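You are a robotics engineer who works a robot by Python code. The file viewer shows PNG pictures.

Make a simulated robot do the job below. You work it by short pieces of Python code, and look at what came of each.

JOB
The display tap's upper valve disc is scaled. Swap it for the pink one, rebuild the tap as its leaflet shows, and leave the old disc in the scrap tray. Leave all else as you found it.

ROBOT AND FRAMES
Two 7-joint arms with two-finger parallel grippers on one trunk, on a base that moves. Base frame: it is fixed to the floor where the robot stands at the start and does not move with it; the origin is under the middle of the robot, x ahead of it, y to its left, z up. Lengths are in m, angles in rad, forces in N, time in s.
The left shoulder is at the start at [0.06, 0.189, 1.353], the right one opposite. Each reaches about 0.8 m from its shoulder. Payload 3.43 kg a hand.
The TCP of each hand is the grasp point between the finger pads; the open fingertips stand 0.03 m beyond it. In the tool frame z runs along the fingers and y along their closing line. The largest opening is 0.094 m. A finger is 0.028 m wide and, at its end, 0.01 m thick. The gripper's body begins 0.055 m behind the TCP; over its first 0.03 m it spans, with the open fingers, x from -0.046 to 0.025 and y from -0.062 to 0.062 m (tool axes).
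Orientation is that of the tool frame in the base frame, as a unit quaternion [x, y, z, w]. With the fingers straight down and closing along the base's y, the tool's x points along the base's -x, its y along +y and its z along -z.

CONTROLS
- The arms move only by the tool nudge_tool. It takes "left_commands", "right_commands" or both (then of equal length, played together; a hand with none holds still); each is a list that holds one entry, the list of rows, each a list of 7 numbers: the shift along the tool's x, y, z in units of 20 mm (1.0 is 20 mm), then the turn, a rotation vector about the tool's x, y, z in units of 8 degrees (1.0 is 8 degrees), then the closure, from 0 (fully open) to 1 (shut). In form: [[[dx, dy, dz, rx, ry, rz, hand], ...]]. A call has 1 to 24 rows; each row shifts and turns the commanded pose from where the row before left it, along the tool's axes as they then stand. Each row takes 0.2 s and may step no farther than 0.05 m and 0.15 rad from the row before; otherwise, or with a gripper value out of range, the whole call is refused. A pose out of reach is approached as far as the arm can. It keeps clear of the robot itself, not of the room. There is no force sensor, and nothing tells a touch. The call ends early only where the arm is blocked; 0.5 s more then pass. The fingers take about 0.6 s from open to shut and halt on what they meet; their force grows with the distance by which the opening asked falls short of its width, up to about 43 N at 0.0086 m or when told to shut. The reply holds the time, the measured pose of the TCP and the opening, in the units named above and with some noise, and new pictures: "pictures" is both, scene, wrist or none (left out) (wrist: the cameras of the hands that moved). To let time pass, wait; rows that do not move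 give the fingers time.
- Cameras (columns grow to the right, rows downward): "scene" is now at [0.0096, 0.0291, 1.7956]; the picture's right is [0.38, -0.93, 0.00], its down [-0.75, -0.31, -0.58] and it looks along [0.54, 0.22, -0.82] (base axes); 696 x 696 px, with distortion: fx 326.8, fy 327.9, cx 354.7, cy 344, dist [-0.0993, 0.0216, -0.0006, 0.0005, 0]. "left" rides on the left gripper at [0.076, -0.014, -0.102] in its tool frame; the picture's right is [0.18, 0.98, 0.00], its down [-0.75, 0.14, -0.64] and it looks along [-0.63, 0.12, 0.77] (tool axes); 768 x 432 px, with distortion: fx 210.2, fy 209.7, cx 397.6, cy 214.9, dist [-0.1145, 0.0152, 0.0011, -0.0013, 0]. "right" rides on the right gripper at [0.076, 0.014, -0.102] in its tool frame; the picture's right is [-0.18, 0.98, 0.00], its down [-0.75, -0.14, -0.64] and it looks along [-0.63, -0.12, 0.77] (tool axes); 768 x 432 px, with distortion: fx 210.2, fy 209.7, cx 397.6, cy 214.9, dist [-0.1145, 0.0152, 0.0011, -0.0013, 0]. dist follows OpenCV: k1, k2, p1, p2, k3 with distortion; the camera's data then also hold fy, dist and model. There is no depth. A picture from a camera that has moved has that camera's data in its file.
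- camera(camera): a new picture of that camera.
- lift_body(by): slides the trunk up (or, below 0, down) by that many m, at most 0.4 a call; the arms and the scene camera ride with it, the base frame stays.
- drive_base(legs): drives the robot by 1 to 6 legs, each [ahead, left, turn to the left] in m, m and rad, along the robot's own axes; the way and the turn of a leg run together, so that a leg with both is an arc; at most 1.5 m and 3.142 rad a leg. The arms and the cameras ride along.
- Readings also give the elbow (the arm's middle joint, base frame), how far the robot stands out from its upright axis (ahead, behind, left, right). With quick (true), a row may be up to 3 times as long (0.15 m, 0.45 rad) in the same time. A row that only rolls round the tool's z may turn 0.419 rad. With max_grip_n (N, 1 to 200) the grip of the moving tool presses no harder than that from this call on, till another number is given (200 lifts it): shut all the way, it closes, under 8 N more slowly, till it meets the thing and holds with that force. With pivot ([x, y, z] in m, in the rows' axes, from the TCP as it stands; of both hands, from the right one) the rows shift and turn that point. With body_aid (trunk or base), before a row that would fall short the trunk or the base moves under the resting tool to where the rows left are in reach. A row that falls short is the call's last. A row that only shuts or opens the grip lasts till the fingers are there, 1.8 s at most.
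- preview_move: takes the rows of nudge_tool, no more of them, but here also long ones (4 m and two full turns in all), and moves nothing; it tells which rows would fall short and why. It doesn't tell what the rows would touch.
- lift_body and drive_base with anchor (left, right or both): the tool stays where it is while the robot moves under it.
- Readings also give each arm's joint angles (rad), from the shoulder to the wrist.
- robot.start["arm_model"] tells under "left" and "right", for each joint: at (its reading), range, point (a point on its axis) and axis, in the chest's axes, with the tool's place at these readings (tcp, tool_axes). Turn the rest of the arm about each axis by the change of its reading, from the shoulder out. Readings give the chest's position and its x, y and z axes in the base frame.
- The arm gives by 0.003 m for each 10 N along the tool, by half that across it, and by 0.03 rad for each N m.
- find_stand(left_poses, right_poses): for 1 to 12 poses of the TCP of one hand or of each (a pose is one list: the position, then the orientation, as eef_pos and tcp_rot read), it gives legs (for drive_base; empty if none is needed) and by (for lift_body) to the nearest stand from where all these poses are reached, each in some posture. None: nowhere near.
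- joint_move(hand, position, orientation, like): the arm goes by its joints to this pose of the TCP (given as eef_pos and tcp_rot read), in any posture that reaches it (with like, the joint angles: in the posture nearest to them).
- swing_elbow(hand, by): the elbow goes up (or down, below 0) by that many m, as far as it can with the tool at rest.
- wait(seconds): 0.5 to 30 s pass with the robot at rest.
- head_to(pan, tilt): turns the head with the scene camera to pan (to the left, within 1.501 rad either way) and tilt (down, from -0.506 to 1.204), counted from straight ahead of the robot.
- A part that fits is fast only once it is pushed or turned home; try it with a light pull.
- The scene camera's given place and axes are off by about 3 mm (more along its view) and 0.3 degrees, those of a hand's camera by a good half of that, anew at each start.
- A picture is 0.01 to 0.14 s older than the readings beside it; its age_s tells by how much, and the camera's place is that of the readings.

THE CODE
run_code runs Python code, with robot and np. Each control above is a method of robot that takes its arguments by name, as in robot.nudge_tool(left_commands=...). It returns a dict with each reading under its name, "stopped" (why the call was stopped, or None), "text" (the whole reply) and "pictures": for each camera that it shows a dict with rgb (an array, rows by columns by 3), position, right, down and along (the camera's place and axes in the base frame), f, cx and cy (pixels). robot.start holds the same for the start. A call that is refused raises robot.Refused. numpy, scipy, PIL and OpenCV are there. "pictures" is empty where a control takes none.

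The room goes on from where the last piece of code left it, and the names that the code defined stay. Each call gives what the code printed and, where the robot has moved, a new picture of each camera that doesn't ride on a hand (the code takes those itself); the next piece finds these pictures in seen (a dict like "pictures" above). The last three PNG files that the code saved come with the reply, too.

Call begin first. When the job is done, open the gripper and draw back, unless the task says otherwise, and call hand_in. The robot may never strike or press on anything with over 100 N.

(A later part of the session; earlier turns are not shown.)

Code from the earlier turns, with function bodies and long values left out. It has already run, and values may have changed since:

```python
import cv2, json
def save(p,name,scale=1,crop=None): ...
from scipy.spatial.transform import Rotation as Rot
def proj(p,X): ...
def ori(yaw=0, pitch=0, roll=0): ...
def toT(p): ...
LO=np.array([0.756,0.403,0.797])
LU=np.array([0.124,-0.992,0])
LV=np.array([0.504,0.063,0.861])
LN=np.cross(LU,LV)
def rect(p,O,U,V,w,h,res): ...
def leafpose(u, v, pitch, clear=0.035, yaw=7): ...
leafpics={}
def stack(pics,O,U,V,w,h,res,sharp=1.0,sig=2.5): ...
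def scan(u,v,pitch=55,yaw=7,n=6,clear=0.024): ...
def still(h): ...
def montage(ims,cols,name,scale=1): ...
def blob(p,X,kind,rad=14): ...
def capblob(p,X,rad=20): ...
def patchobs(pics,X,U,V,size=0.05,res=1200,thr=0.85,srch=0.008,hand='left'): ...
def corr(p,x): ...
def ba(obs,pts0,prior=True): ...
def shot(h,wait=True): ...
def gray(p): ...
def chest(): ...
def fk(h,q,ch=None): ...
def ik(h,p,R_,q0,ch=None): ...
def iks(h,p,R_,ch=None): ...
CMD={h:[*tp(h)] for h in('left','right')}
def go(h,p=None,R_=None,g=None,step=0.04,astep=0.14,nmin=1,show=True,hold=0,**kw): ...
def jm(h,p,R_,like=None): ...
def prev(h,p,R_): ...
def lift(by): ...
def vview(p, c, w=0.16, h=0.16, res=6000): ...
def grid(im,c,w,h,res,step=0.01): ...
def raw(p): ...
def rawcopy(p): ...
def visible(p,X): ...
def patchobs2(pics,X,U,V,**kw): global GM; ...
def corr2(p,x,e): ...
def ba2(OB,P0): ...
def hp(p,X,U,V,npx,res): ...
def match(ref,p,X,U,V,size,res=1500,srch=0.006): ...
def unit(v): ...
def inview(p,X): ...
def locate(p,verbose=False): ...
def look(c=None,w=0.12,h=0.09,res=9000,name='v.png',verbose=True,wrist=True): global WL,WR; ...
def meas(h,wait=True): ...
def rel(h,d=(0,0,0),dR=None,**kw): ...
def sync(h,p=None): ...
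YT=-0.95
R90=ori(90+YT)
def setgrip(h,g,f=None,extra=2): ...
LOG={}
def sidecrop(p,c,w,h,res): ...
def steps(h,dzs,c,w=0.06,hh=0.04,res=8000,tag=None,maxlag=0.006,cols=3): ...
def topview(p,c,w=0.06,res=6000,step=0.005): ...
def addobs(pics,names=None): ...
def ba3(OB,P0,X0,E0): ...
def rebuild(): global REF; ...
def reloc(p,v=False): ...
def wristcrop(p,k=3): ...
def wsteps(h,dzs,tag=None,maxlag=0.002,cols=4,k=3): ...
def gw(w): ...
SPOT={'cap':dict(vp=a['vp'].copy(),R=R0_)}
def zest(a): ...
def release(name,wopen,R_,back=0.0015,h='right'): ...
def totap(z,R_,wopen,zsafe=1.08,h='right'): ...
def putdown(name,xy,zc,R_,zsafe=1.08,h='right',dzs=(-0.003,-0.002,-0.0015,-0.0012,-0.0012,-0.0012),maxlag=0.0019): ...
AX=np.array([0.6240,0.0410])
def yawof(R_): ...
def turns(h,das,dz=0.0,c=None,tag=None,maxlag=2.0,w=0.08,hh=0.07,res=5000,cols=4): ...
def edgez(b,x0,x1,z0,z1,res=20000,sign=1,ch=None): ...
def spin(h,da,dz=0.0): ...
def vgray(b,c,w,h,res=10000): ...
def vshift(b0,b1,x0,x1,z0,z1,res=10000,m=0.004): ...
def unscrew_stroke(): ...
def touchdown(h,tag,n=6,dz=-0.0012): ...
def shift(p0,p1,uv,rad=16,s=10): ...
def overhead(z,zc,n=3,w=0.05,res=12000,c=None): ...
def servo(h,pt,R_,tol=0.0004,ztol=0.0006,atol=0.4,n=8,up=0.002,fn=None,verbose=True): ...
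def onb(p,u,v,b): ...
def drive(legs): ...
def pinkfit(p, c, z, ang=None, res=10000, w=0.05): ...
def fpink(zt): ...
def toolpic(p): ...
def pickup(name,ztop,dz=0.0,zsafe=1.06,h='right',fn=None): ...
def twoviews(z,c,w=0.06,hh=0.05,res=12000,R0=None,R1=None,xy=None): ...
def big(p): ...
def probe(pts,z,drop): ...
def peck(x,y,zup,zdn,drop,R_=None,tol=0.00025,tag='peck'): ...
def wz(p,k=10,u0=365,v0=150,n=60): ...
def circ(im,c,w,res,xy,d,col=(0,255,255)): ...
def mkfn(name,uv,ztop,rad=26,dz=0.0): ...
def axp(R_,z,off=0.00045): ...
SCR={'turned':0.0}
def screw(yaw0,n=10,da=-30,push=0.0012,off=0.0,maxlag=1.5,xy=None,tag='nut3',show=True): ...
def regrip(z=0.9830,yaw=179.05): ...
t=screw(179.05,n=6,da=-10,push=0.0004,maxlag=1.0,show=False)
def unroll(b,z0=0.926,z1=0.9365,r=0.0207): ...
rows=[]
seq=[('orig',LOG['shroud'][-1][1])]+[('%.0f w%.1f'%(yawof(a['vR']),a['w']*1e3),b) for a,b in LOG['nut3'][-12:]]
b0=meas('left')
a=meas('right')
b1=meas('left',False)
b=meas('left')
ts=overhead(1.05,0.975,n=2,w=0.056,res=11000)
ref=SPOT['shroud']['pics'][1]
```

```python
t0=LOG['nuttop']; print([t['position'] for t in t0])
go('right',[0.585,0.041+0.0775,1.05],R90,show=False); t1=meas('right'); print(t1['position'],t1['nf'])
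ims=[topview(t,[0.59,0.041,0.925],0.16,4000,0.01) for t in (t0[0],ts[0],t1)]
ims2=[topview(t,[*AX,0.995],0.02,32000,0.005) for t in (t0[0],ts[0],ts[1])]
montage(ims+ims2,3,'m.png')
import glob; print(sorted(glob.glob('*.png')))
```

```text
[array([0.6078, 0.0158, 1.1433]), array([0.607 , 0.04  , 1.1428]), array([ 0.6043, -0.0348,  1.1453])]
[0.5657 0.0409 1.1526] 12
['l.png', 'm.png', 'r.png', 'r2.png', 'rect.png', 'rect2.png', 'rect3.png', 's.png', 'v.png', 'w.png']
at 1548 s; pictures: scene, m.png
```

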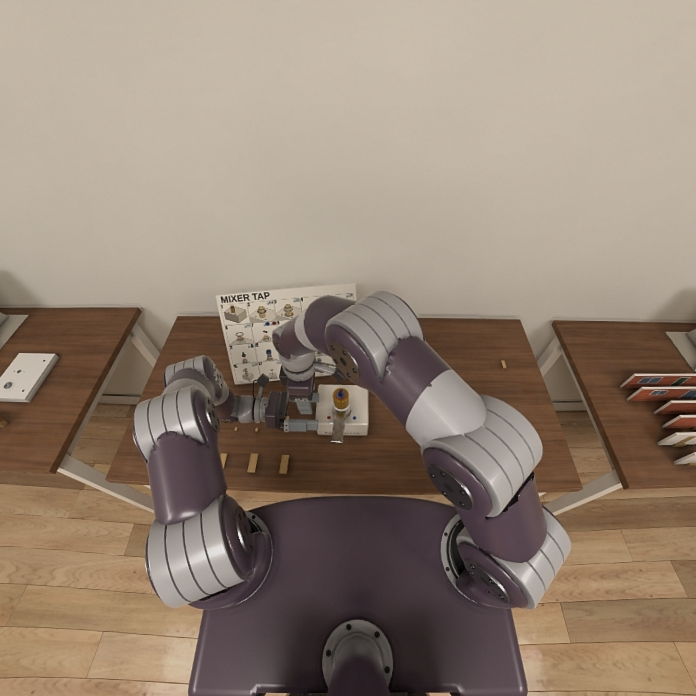

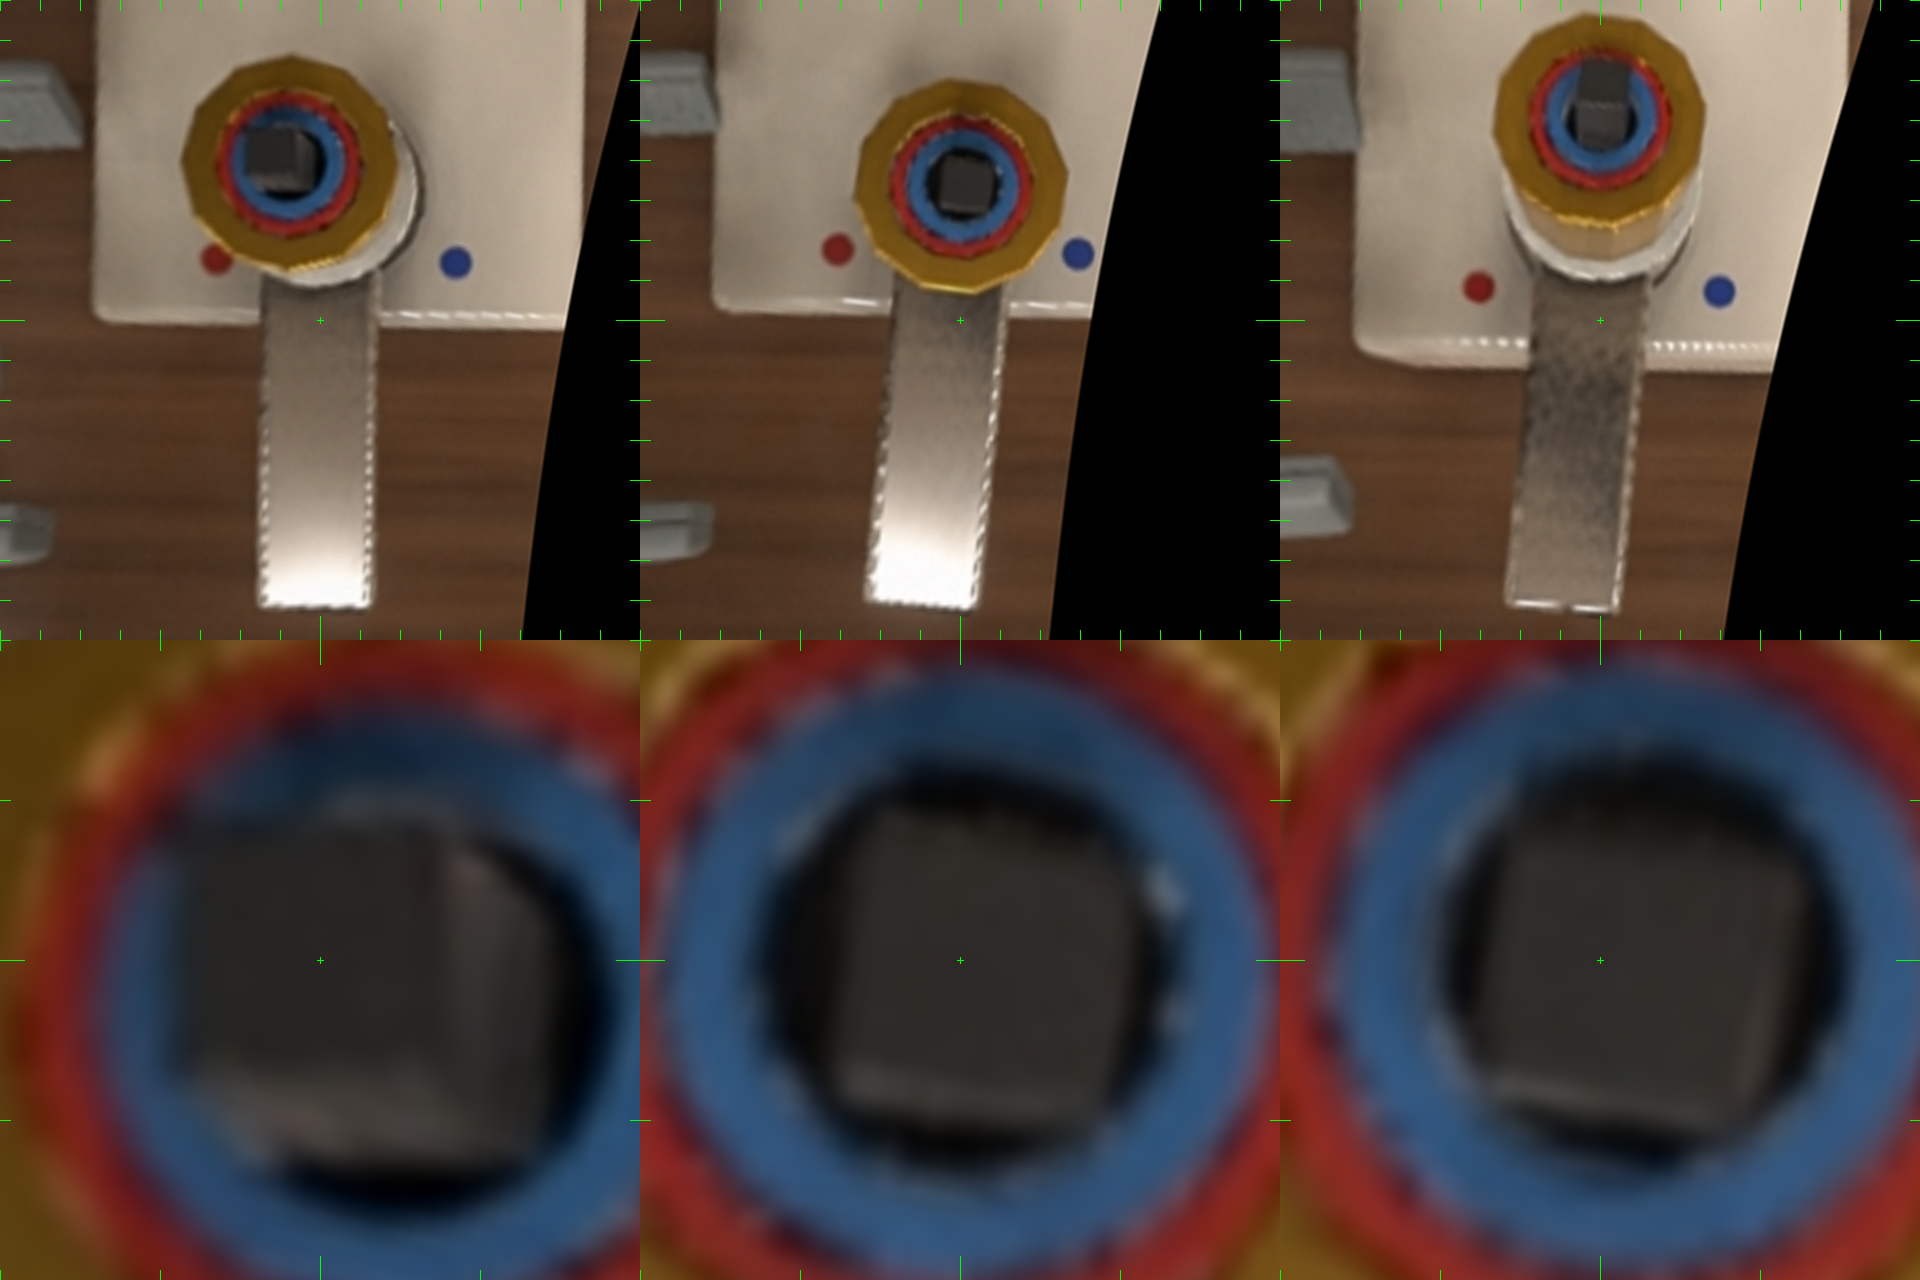

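View /workdir/runs/start0/rect3.png

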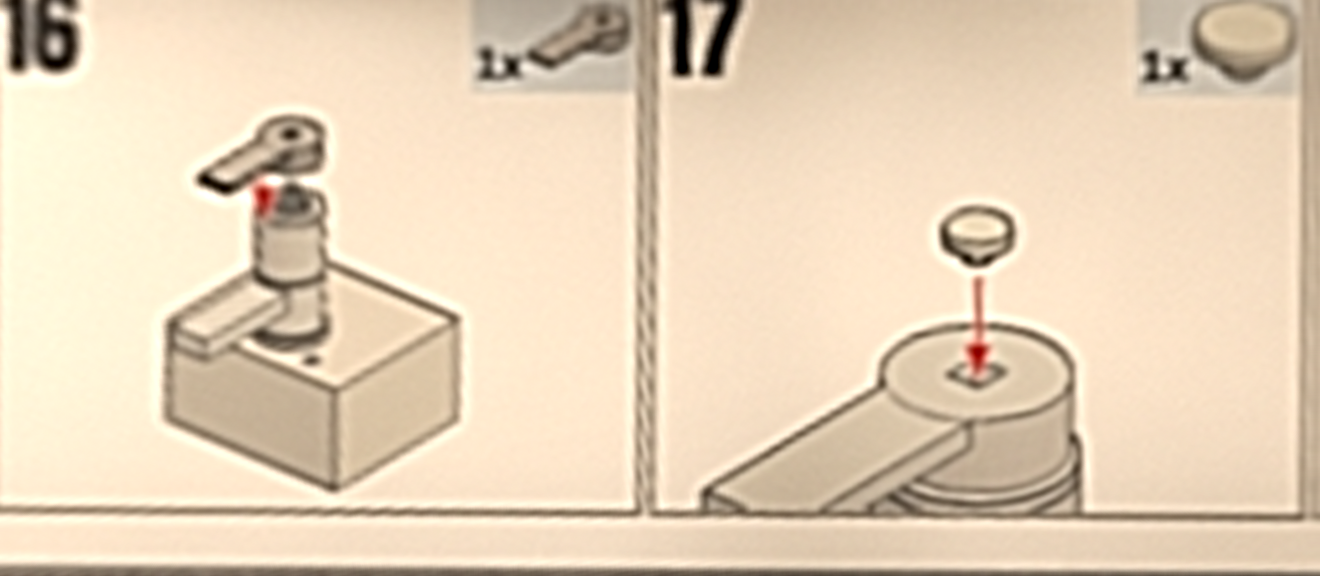

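View /workdir/runs/start0/rect.png

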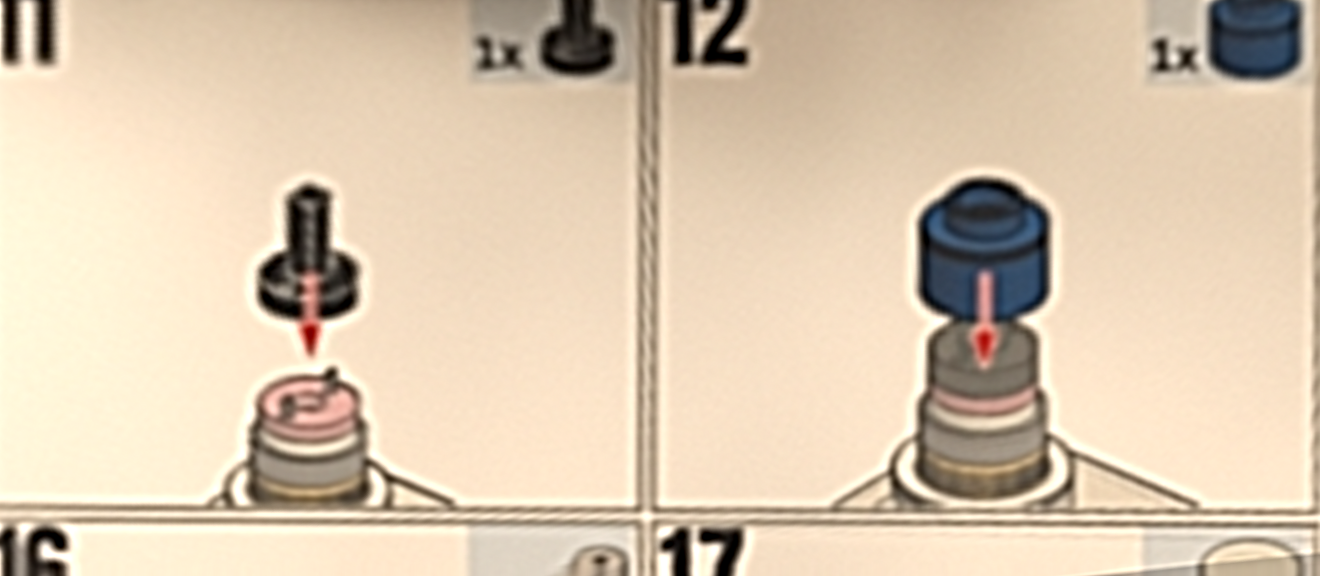

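View /workdir/runs/start0/rect2.png

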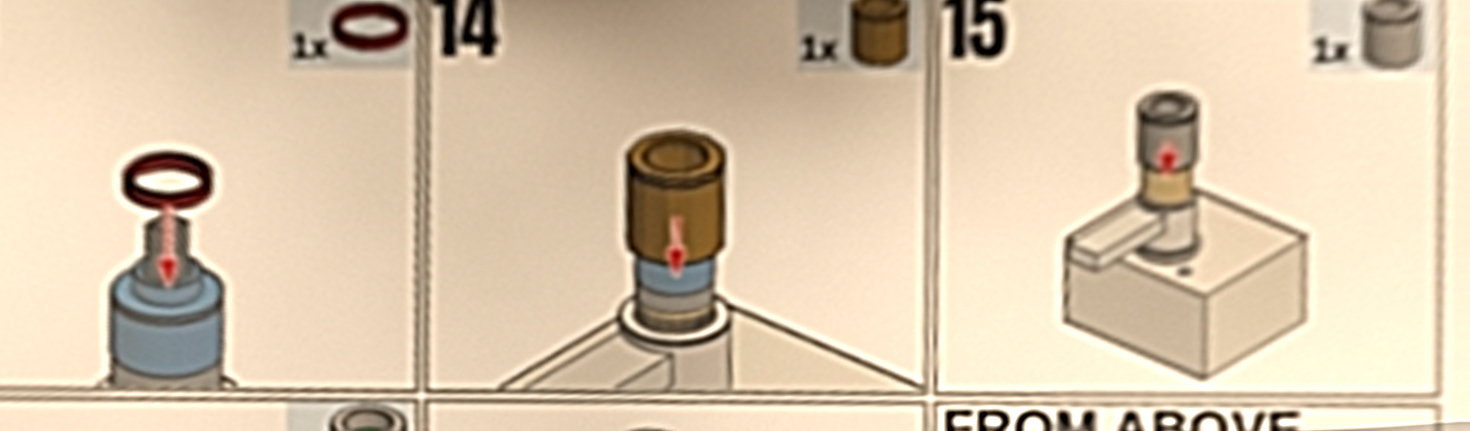

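```python
def short(v):
    if isinstance(v,dict): return 'dict '+str(list(v.keys())[:12])
    if isinstance(v,list): return 'list %d'%len(v)
    if isinstance(v,np.ndarray): return 'arr '+str(v.shape)+(str(v) if v.size<4 else '')
    return None
for k,v in list(globals().items()):
    s=short(v)
    if s and not k.startswith('_'): print(k,s[:150])
```

```text
seen dict ['scene']
r dict ['position', 'right', 'down', 'along', 'f', 'cx', 'cy', 'fy', 'dist', 'model', 'age_s', 'rgb']
S dict ['position', 'right', 'down', 'along', 'f', 'cx', 'cy', 'fy', 'dist', 'model', 'age_s', 'rgb']
L dict ['position', 'right', 'down', 'along', 'f', 'cx', 'cy', 'fy', 'dist', 'model', 'age_s', 'rgb']
R dict ['position', 'right', 'down', 'along', 'f', 'cx', 'cy', 'fy', 'dist', 'model', 'age_s', 'rgb']
A_ arr (3,)[0.9582 0.286  0.    ]
B_ arr (3,)[-0.286   0.9582  0.    ]
Z_ arr (3,)[0. 0. 1.]
RT arr (3, 3)
last dict ['stopped', 'text', 'time_s', 'left_eef_pos', 'left_tcp_rot', 'left_gripper_width', 'left_joint angles', 'left_elbow', 'right_eef_pos', 'right_tc
S1 dict ['position', 'right', 'down', 'along', 'f', 'cx', 'cy', 'fy', 'dist', 'model', 'age_s', 'rgb']
RD arr (3, 3)
grip dict ['left', 'right']
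P dict ['position', 'right', 'down', 'along', 'f', 'cx', 'cy', 'fy', 'dist', 'model', 'age_s', 'rgb']
S2 dict ['position', 'right', 'down', 'along', 'f', 'cx', 'cy', 'fy', 'dist', 'model', 'age_s', 'rgb']
ST dict ['position', 'right', 'down', 'along', 'f', 'cx', 'cy', 'fy', 'dist', 'model', 'age_s', 'rgb']
S1T dict ['position', 'right', 'down', 'along', 'f', 'cx', 'cy', 'fy', 'dist', 'model', 'age_s', 'rgb']
PL dict ['position', 'right', 'down', 'along', 'f', 'cx', 'cy', 'fy', 'dist', 'model', 'age_s', 'rgb']
a dict ['position', 'right', 'down', 'along', 'f', 'cx', 'cy', 'fy', 'dist', 'model', 'age_s', 'rgb']
b dict ['position', 'right', 'down', 'along', 'f', 'cx', 'cy', 'fy', 'dist', 'model', 'age_s', 'rgb']
LO arr (3,)[0.756 0.403 0.797]
LU arr (3,)[ 0.124 -0.992  0.   ]
LV arr (3,)[0.504 0.063 0.861]
LN arr (3,)[-0.8541 -0.1068  0.5078]
p dict ['position', 'right', 'down', 'along', 'f', 'cx', 'cy', 'fy', 'dist', 'model', 'age_s', 'rgb']
R_ arr (3, 3)
leafpics dict ['a', 'b', 'c', 'd', 'e', 'f', 'g']
pics list 6
calL list 11
AX arr (2,)[0.624 0.041]
pts0 dict ['cap', 'red', 'blue', 'l00', 'l01', 'l02', 'l10', 'l11', 'l12', 'l13', 'l20', 'l21']
obs list 102
GM dict ['left', 'right', 'any']
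m arr (432, 768)
allL list 18
X list 2
o list 14
xL arr (6,)
PT dict ['blue', 'cap', 'l00', 'l01', 'l02', 'l10', 'l11', 'l12', 'l13', 'l20', 'l21', 'l22']
XC dict ['left', 'right']
c0 arr (3,)[0.6231 0.0408 1.06  ]
R0 arr (3, 3)
hy list 10
e1 arr (2,)[1.4496 1.5471]
e2 arr (2,)[0.6055 1.0948]
p0 dict ['position', 'right', 'down', 'along', 'f', 'cx', 'cy', 'fy', 'dist', 'model', 'age_s', 'rgb']
uc arr (2,)[394.9643 162.8266]
ub arr (2,)[370.5319  98.1668]
cum arr (3,)[0. 0. 0.]
AM dict ['left', 'right']
CMD dict ['left', 'right']
surv list 3
survR list 2
calR list 13
RW arr (3, 3)
pw arr (3,)[ 0.6059 -0.0567  0.93  ]
p1 arr (3,)[0.57 0.3  1.05]
qs list 1
cands list 2
sv list 2
c arr (2,)[ 0.9101 -0.3438]
im arr (60, 1120, 3)
U arr (3,)[ 0.9972  0.0745 -0.    ]
picsL list 27
picsR list 17
RL list 27
RR list 17
OB list 459
P0 dict ['cap', 'red', 'blue', 'l00', 'l01', 'l02', 'l10', 'l11', 'l12', 'l13', 'l20', 'l21']
pc dict ['position', 'right', 'down', 'along', 'f', 'cx', 'cy', 'fy', 'dist', 'model', 'age_s', 'rgb']
rests dict ['bar1', 'bar2', 'bar3', 'bar4', 'sb1', 'sb2', 'pg1', 'pg2', 'rbar', 'plate']
xl arr (6,)
xr arr (6,)
PT2 dict ['bar1', 'bar2', 'bar3', 'bar4', 'blue', 'cap', 'l00', 'l01', 'l02', 'l10', 'l11', 'l12']
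EE dict [140650223013248, 140650223025920, 140650223026048, 140650223024064, 140650223024000, 140650223023872, 140650223023808, 140650223023744, 14065022
REF dict [140650223013248, 140650223025920, 140650223026048, 140650223024064, 140650223024000, 140650223023872, 140650223023808, 140650223023744, 14065022
MAP dict ['bar1', 'bar2', 'bar3', 'bar4', 'blue', 'l00', 'l01', 'l02', 'l10', 'l11', 'l12', 'l13']
refs list 14
HE dict ['left', 'right']
ps list 37
Rs list 37
ts list 2
best list 26
RWL arr (3, 3)
PWL arr (3,)[0.597 0.13  0.937]
WL dict ['position', 'right', 'down', 'along', 'f', 'cx', 'cy', 'fy', 'dist', 'model', 'age_s', 'rgb']
WR dict ['position', 'right', 'down', 'along', 'f', 'cx', 'cy', 'fy', 'dist', 'model', 'age_s', 'rgb']
R90 arr (3, 3)
LOG dict ['cap', 'capdown', 'levertop', 'lever', 'lever_down', 'shroudtop', 'shroud', 'shroud_down', 'nuttop', 'nut', 'nut_down', 'ringtop']
PLT arr (3,)[ 0.5918 -0.3081  0.803 ]
pv list 13
RR2 list 13
RR3 list 7
RL3 list 1
xl2 arr (6,)
xr2 arr (6,)
PT3 dict ['bar1', 'bar2', 'bar3', 'bar4', 'blue', 'cap', 'l00', 'l01', 'l02', 'l10', 'l11', 'l12']
PT4 dict ['bar1', 'bar2', 'bar3', 'bar4', 'blue', 'cap', 'l00', 'l01', 'l02', 'l10', 'l11', 'l12']
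tr list 37
R0_ arr (3, 3)
HOLE arr (2,)[ 0.5881 -0.3084]
capspot arr (3,)[ 0.5884 -0.3087  0.843 ]
SPOT dict ['cap', 'lever', 'shroud', 'nut', 'ring', 'housing', 'stem', 'old']
a1 dict ['position', 'right', 'down', 'along', 'f', 'cx', 'cy', 'fy', 'dist', 'model', 'age_s', 'rgb']
a2 dict ['position', 'right', 'down', 'along', 'f', 'cx', 'cy', 'fy', 'dist', 'model', 'age_s', 'rgb']
RY arr (3, 3)
t1 dict ['position', 'right', 'down', 'along', 'f', 'cx', 'cy', 'fy', 'dist', 'model', 'age_s', 'rgb']
t2 dict ['position', 'right', 'down', 'along', 'f', 'cx', 'cy', 'fy', 'dist', 'model', 'age_s', 'rgb']
t3 dict ['position', 'right', 'down', 'along', 'f', 'cx', 'cy', 'fy', 'dist', 'model', 'age_s', 'rgb']
R75 arr (3, 3)
NUT dict ['turned']
L_ list 85
ims list 3
AC arr (2,)[0.6233 0.0407]
RH arr (3, 3)
b0 dict ['position', 'right', 'down', 'along', 'f', 'cx', 'cy', 'fy', 'dist', 'model', 'age_s', 'rgb']
l dict ['position', 'right', 'down', 'along', 'f', 'cx', 'cy', 'fy', 'dist', 'model', 'age_s', 'rgb']
im0 arr (480, 480, 3)
AS arr (2,)[0.6238 0.041 ]
AD arr (2,)[0.6233 0.0411]
WLx dict ['position', 'right', 'down', 'along', 'f', 'cx', 'cy', 'fy', 'dist', 'model', 'age_s', 'rgb']
WRx dict ['position', 'right', 'down', 'along', 'f', 'cx', 'cy', 'fy', 'dist', 'model', 'age_s', 'rgb']
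S3 dict ['position', 'right', 'down', 'along', 'f', 'cx', 'cy', 'fy', 'dist', 'model', 'age_s', 'rgb']
PK arr (2,)[ 0.9107 -0.3436]
pk list 7
RP arr (3, 3)
pp dict ['position', 'right', 'down', 'along', 'f', 'cx', 'cy', 'fy', 'dist', 'model', 'age_s', 'rgb']
g0 dict ['position', 'right', 'down', 'along', 'f', 'cx', 'cy', 'fy', 'dist', 'model', 'age_s', 'rgb']
g1 dict ['position', 'right', 'down', 'along', 'f', 'cx', 'cy', 'fy', 'dist', 'model', 'age_s', 'rgb']
g2 dict ['position', 'right', 'down', 'along', 'f', 'cx', 'cy', 'fy', 'dist', 'model', 'age_s', 'rgb']
RPI arr (3, 3)
TP arr (2,)[0.6233 0.0411]
ref dict ['position', 'right', 'down', 'along', 'f', 'cx', 'cy', 'fy', 'dist', 'model', 'age_s', 'rgb']
RS arr (3, 3)
TH_ arr (2,)[0.6243 0.0402]
ex list 2
b2 dict ['position', 'right', 'down', 'along', 'f', 'cx', 'cy', 'fy', 'dist', 'model', 'age_s', 'rgb']
bs list 4
i1 arr (675, 495, 3)
SCR dict ['turned']
rows list 13
seq list 13
b1 dict ['position', 'right', 'down', 'along', 'f', 'cx', 'cy', 'fy', 'dist', 'model', 'age_s', 'rgb']
t0 list 3
ims2 list 3
at 1548 s; pictures: none, as the robot has not moved
```

```python
def leafuv(p):
    d=p['along']; t=((LO-p['position'])@LN)/(d@LN); X=p['position']+t*d-LO; return X@LU,X@LV
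out=[]
for k,v in leafpics.items():
    p=v[0] if isinstance(v,list) else v
    print(k,len(v),np.round(leafuv(p),3))
    out.append(rect(p,LO,LU,LV,0.42,0.30,1500))
montage(out,3,'m.png')
```

```text
a 13 [0.109 0.2  ]
b 13 [0.241 0.168]
c 13 [0.326 0.287]
d 8 [0.327 0.28 ]
e 6 [0.261 0.21 ]
f 6 [0.069 0.213]
g 6 [0.071 0.138]
at 1548 s; pictures: m.png
```

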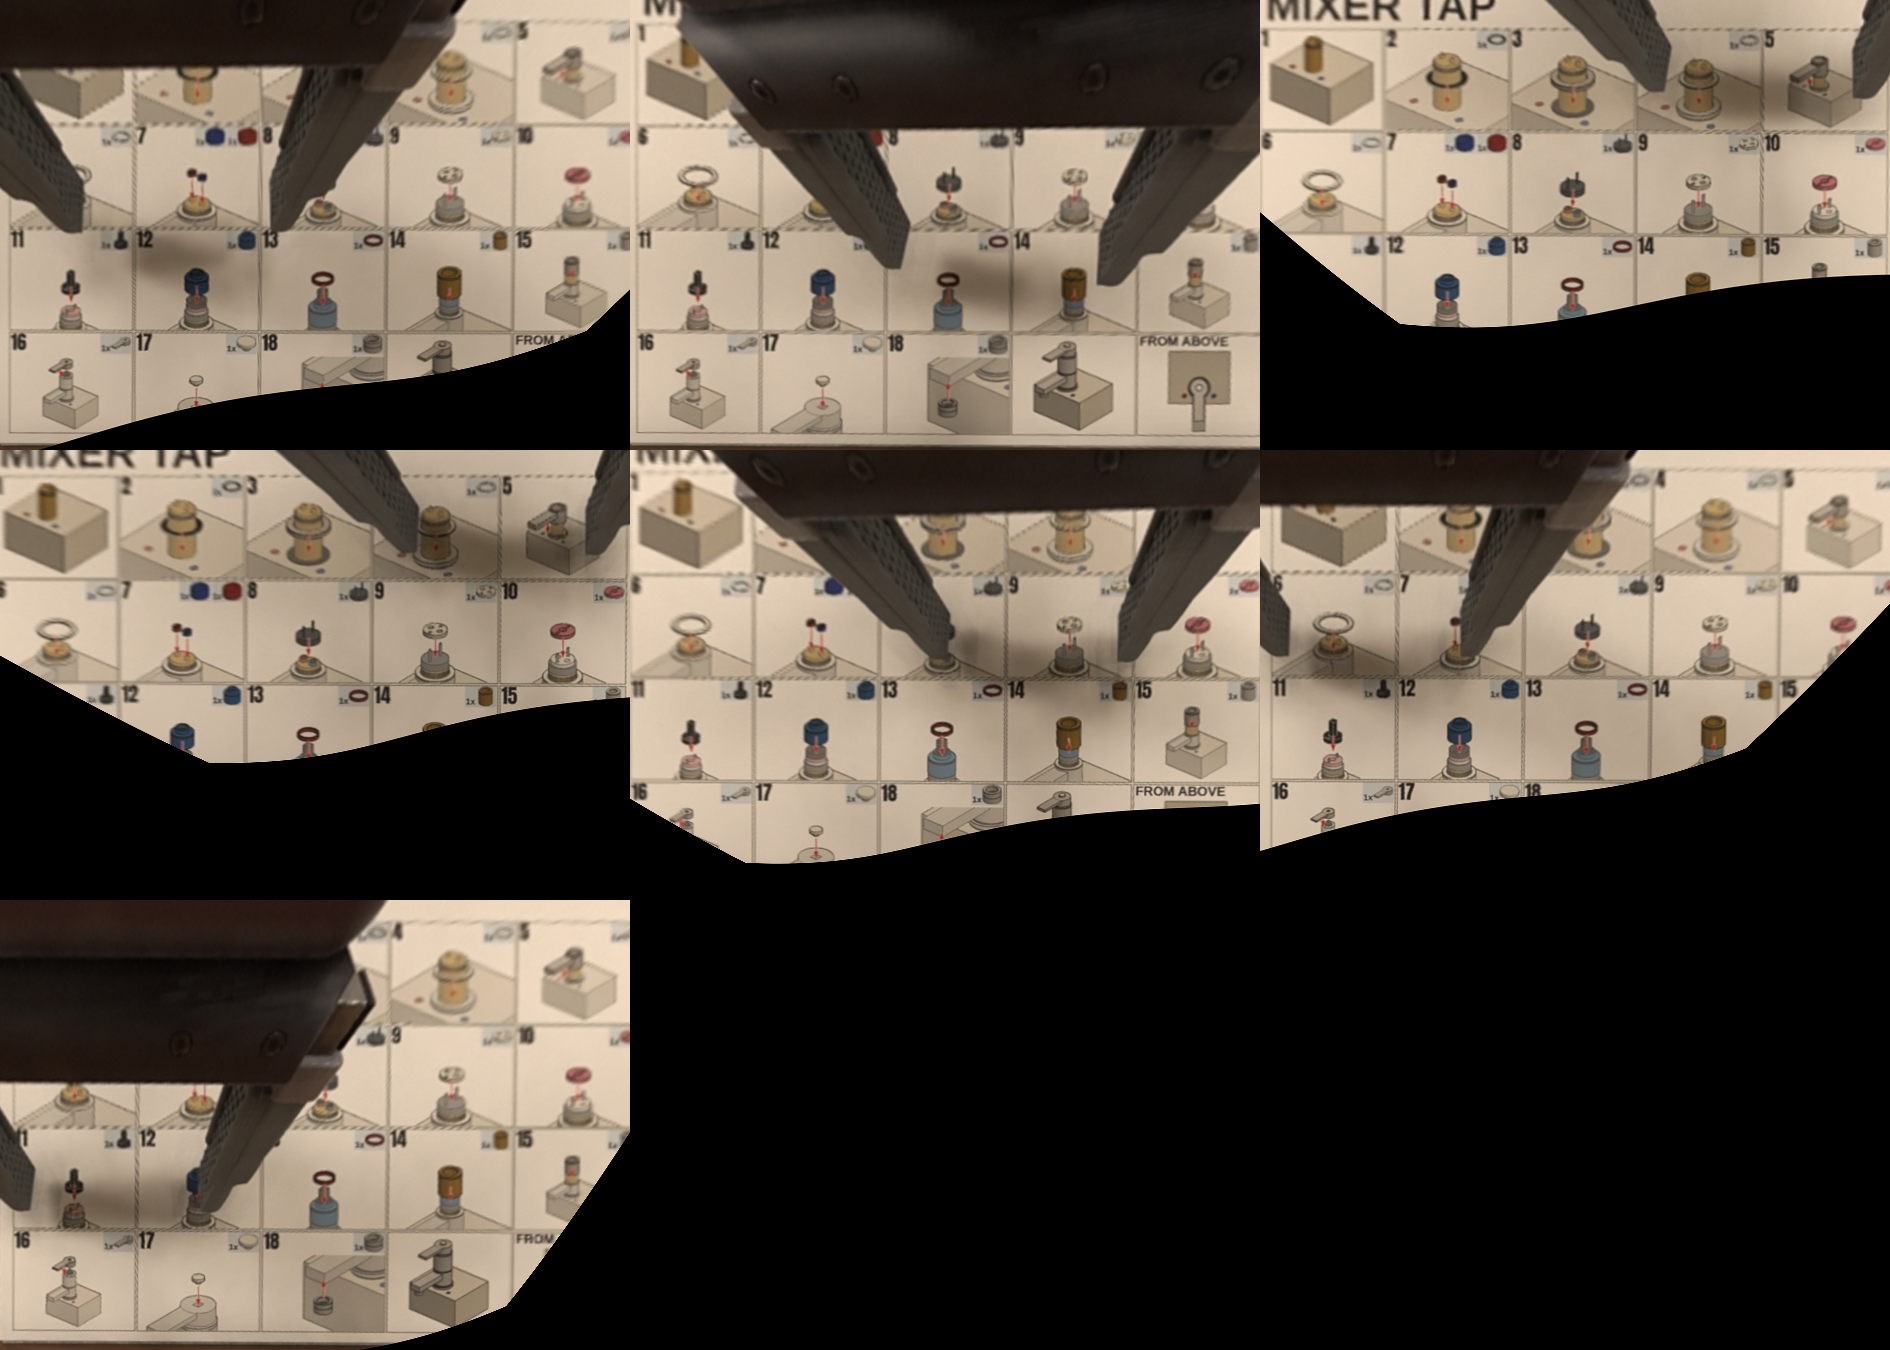

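```python
o=LOG['shroud'][-1][1]; n=LOG['nutted'][0]
print('neck',vshift(o,n,-0.012,0.012,0.9755,0.981))
print('sleeve top R',vshift(o,n,0.014,0.023,0.972,0.980))
print('sleeve top L',vshift(o,n,-0.023,-0.014,0.972,0.980))
print('highlights',vshift(o,n,0.005,0.02,0.963,0.9725))
print('collar',vshift(o,n,-0.02,0.02,0.916,0.922))
montage([sidecrop(x,[*AX,0.973],0.05,0.025,20000) for x in (o,n)]+[sidecrop(x,[*AX,0.925],0.05,0.025,20000) for x in (o,n)],2,'s.png')
L3=LOG['nut3']; turned=np.cumsum([30]*40+[15]*20+[10]*6)
ims=[];ims2=[]
for i,(a,b) in enumerate(L3):
    if abs(yawof(a['vR'])-119)<2 or abs(yawof(a['vR'])+31)<2 or (i>=50 and abs(yawof(a['vR'])+61)<2)or (i>=58 and abs(yawof(a['vR'])-149)<2):
        im=topview(a,[0.57,0.041,0.925],0.12,2200,0.01); cv2.putText(im,str(turned[i]),(5,25),0,0.7,(0,255,255),2); ims.append(im)
        im=topview(a,[*AX,0.995],0.02,13200,0.005); cv2.putText(im,str(turned[i]),(5,25),0,0.7,(0,255,255),2); ims2.append(np.clip(im*2.0,0,255).astype(np.uint8))
montage(ims,7,'m.png'); montage(ims2,7,'w.png')
```

```text
neck [-0.2  -0.2   0.94]
sleeve top R [-0.2  -0.3   0.92]
sleeve top L [0.1  0.4  0.87]
highlights [ 0.3  -0.3   0.85]
collar [-0.6   0.    0.91]
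at 1548 s; pictures: s.png, m.png, w.png
```

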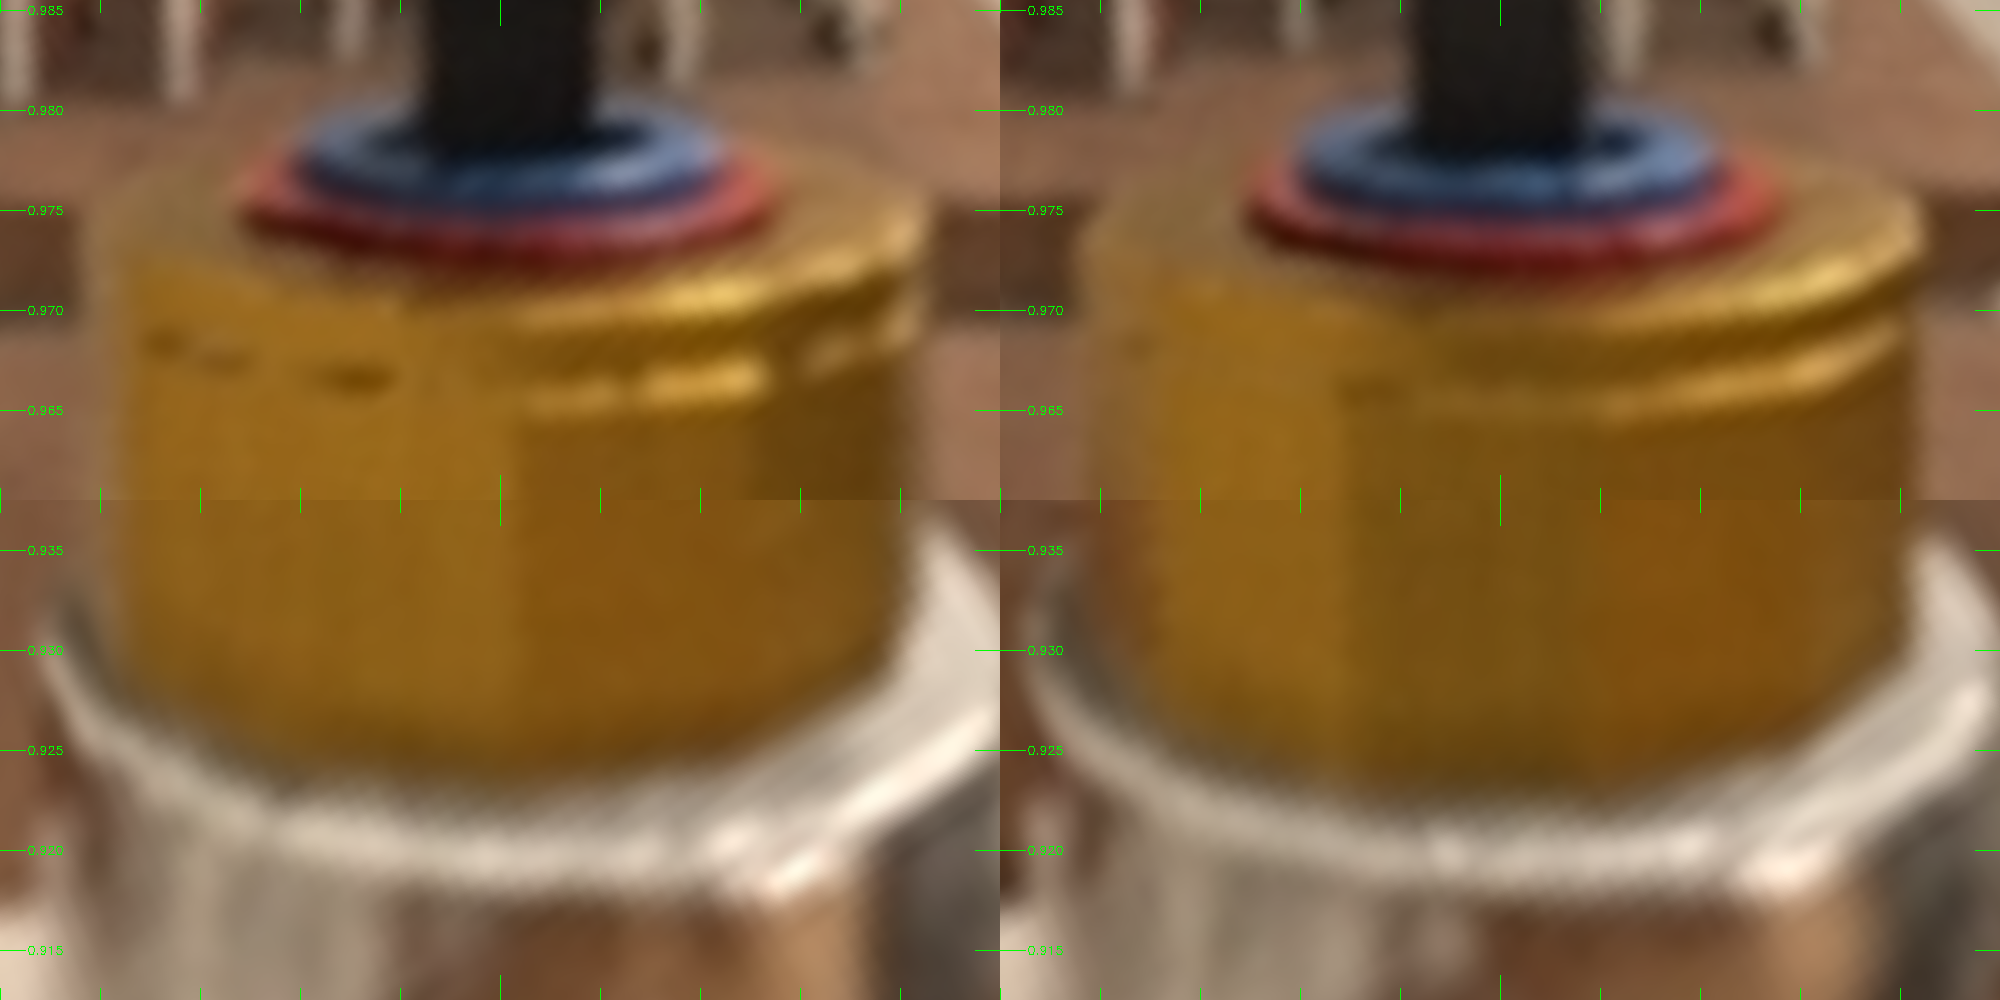

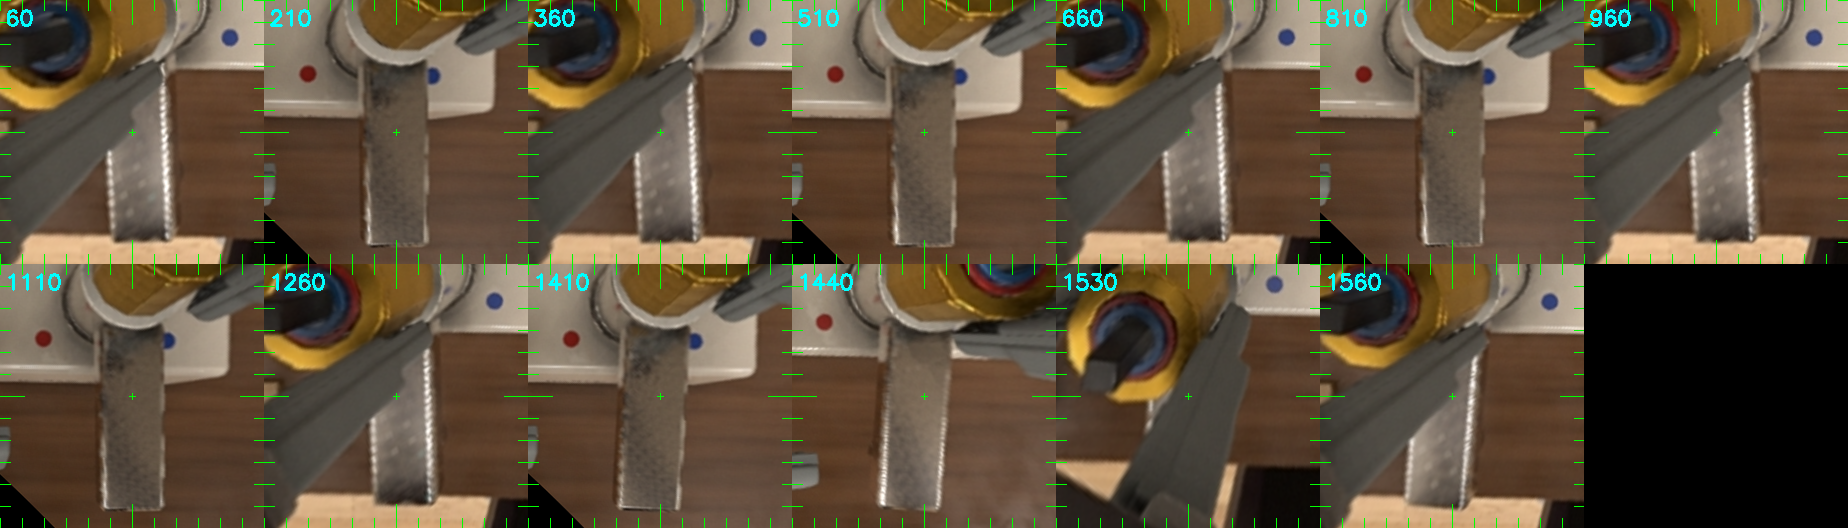

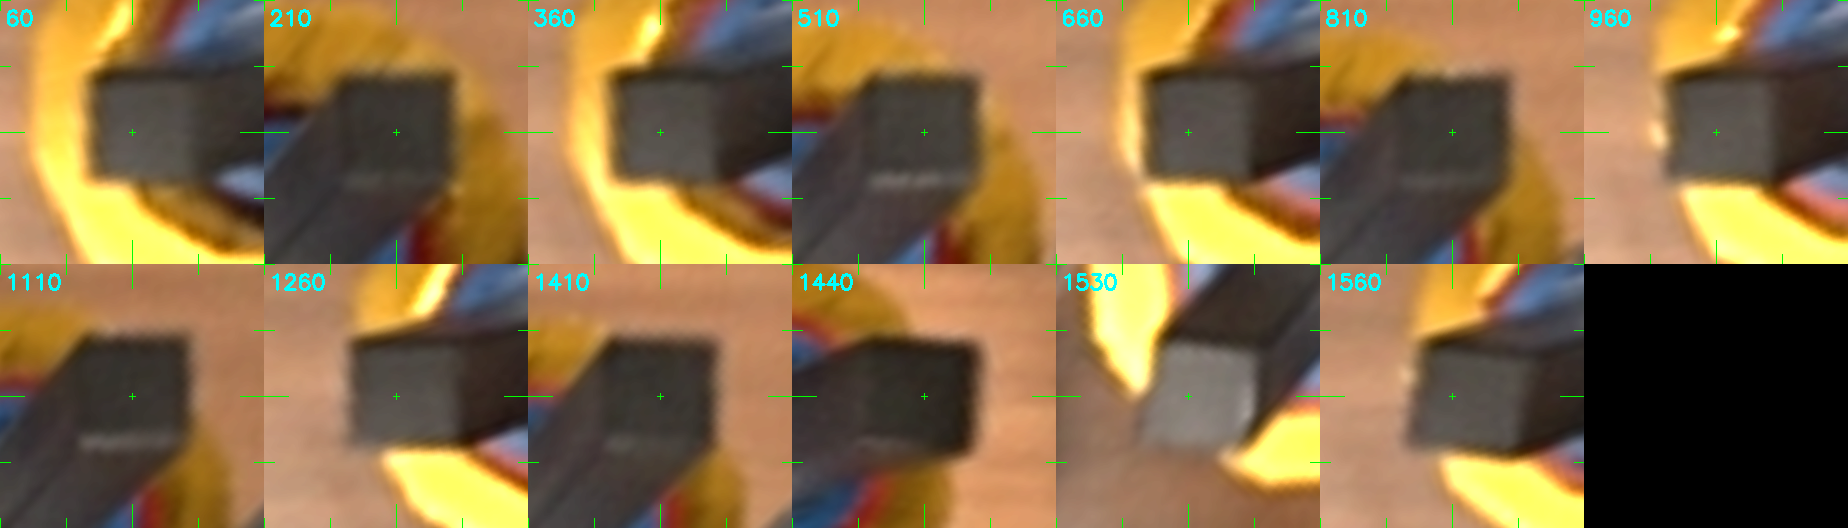

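```python
ST0=np.array([0.6238,0.0404]); Rs_=ori(-8.0)
go('right',[0.60,0.08,1.06],R90,g=gw(0.03),show=False); go('right',[*ST0,1.06],Rs_,show=False); sync('right'); go('right',[*ST0,1.016],Rs_,show=False,nmin=3)
p=servo('right',[*ST0,1.0125],Rs_,tol=0.0005,ztol=0.0008,n=6)
setgrip('right',1.0,25,5); a=sync('right'); print(a['vp'],a['w'],yawof(a['vR']))
look([*AX,0.975],0.07,0.07,9000)
```

```text
servo 0 e [ 0.39  0.1  -3.79] deg [-0.14  0.07  0.09] nf 10 
  servo 1 e [0.04 0.07 0.38] deg [-0.18 -0.01  0.1 ] nf 10 OK
right width 0.0083
[0.624  0.0401 1.0113] 0.0083 -8.048448659635383
['l30', 'l40', 'red'] off [ 0.85 -0.98  0.47 -0.01  0.15  0.19] sd [0.22 0.22 0.21] rms 0.08800000000000001
['blue', 'l00', 'l01', 'l02', 'l10', 'l11', 'l12', 'l13', 'rbar', 'red'] off [-0.65  0.37 -0.3  -0.66  0.59 -0.06] sd [0.2  0.21 0.2 ] rms 0.06999999999999999
right vp [0.624  0.0401 1.0113] read [0.6245 0.0399 1.0115] cmd [0.624  0.0401 1.0113] w 0.0083
at 1559 s; pictures: scene, v.png
```

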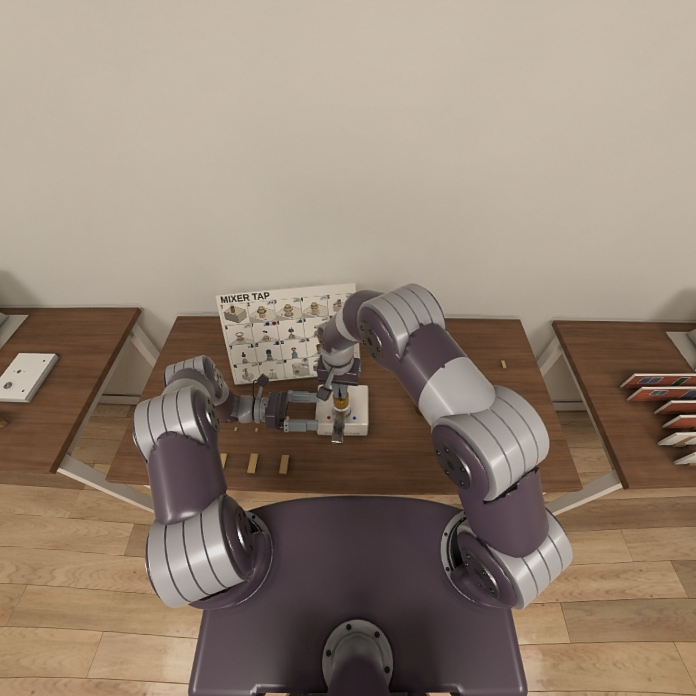

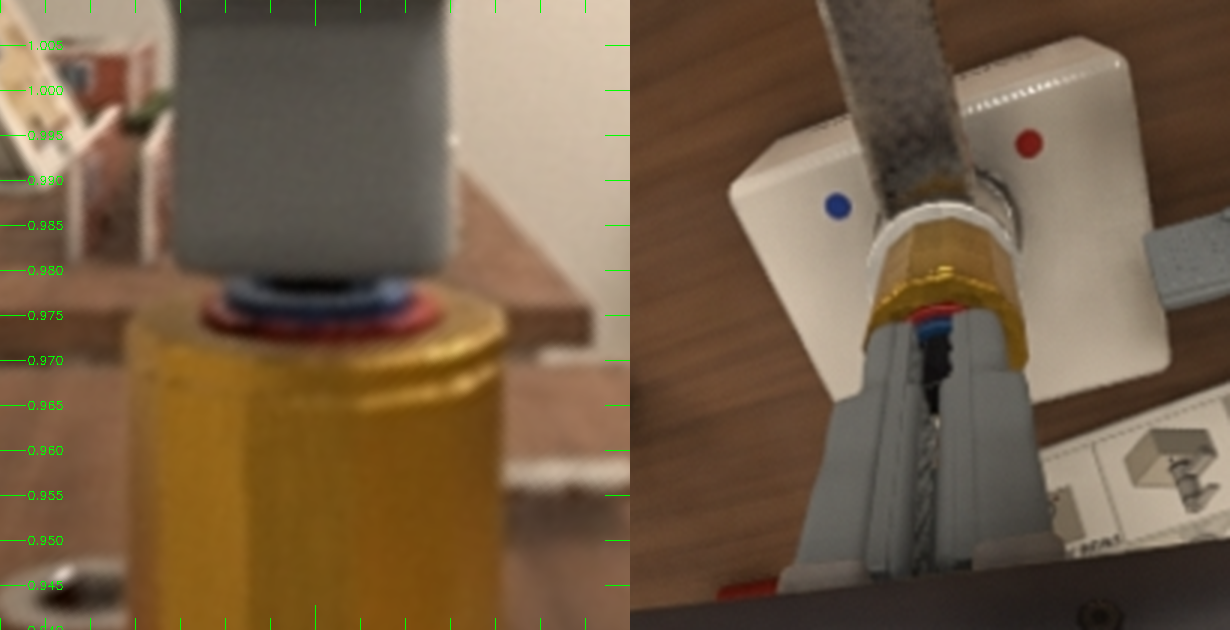

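```python
w0=a['w']
for yw in (-6,-4,-2,0,1.8):
    go('right',None,ori(yw),show=False,nmin=2); a=meas('right'); rv=np.degrees(Rot.from_matrix(ori(yw)@a['vR'].T).as_rotvec())
    print(yw,a['vp'],rv.round(2),a['w'])
    if abs(rv[2])>0.7 or a['w']>w0+0.0005: print('resists'); break
go('right',None,ori(YT),show=False,nmin=2); a=meas('right'); print(yawof(a['vR']),a['w'])
setgrip('right',gw(0.03),None,3)
sync('right'); go('right',[*AX,1.06],CMD['right'][1],show=False); go('right',[*AX,1.06],R90,show=False)
ts=overhead(1.05,0.975,n=2,w=0.056,res=11000)
montage([np.clip(topview(t,[*AX,0.995],0.02,32000,0.005)*1.6,0,255).astype(np.uint8) for t in ts],2,'s.png')
```

```text
-6 [0.624  0.0403 1.0116] [0.07 0.2  0.31] 0.0083
-4 [0.6244 0.0403 1.0117] [-0.08  0.01  0.19] 0.0083
-2 [0.6236 0.0403 1.0115] [-0.05  0.35  0.5 ] 0.0083
0 [0.6235 0.0404 1.0116] [0.01 0.41 0.64] 0.0084
1.8 [0.6239 0.0402 1.0117] [-0.11  0.19  0.76] 0.008
resists
-0.7590173837958327 0.0079
right width 0.03
at 1574 s; pictures: scene, m.png, s.png
```

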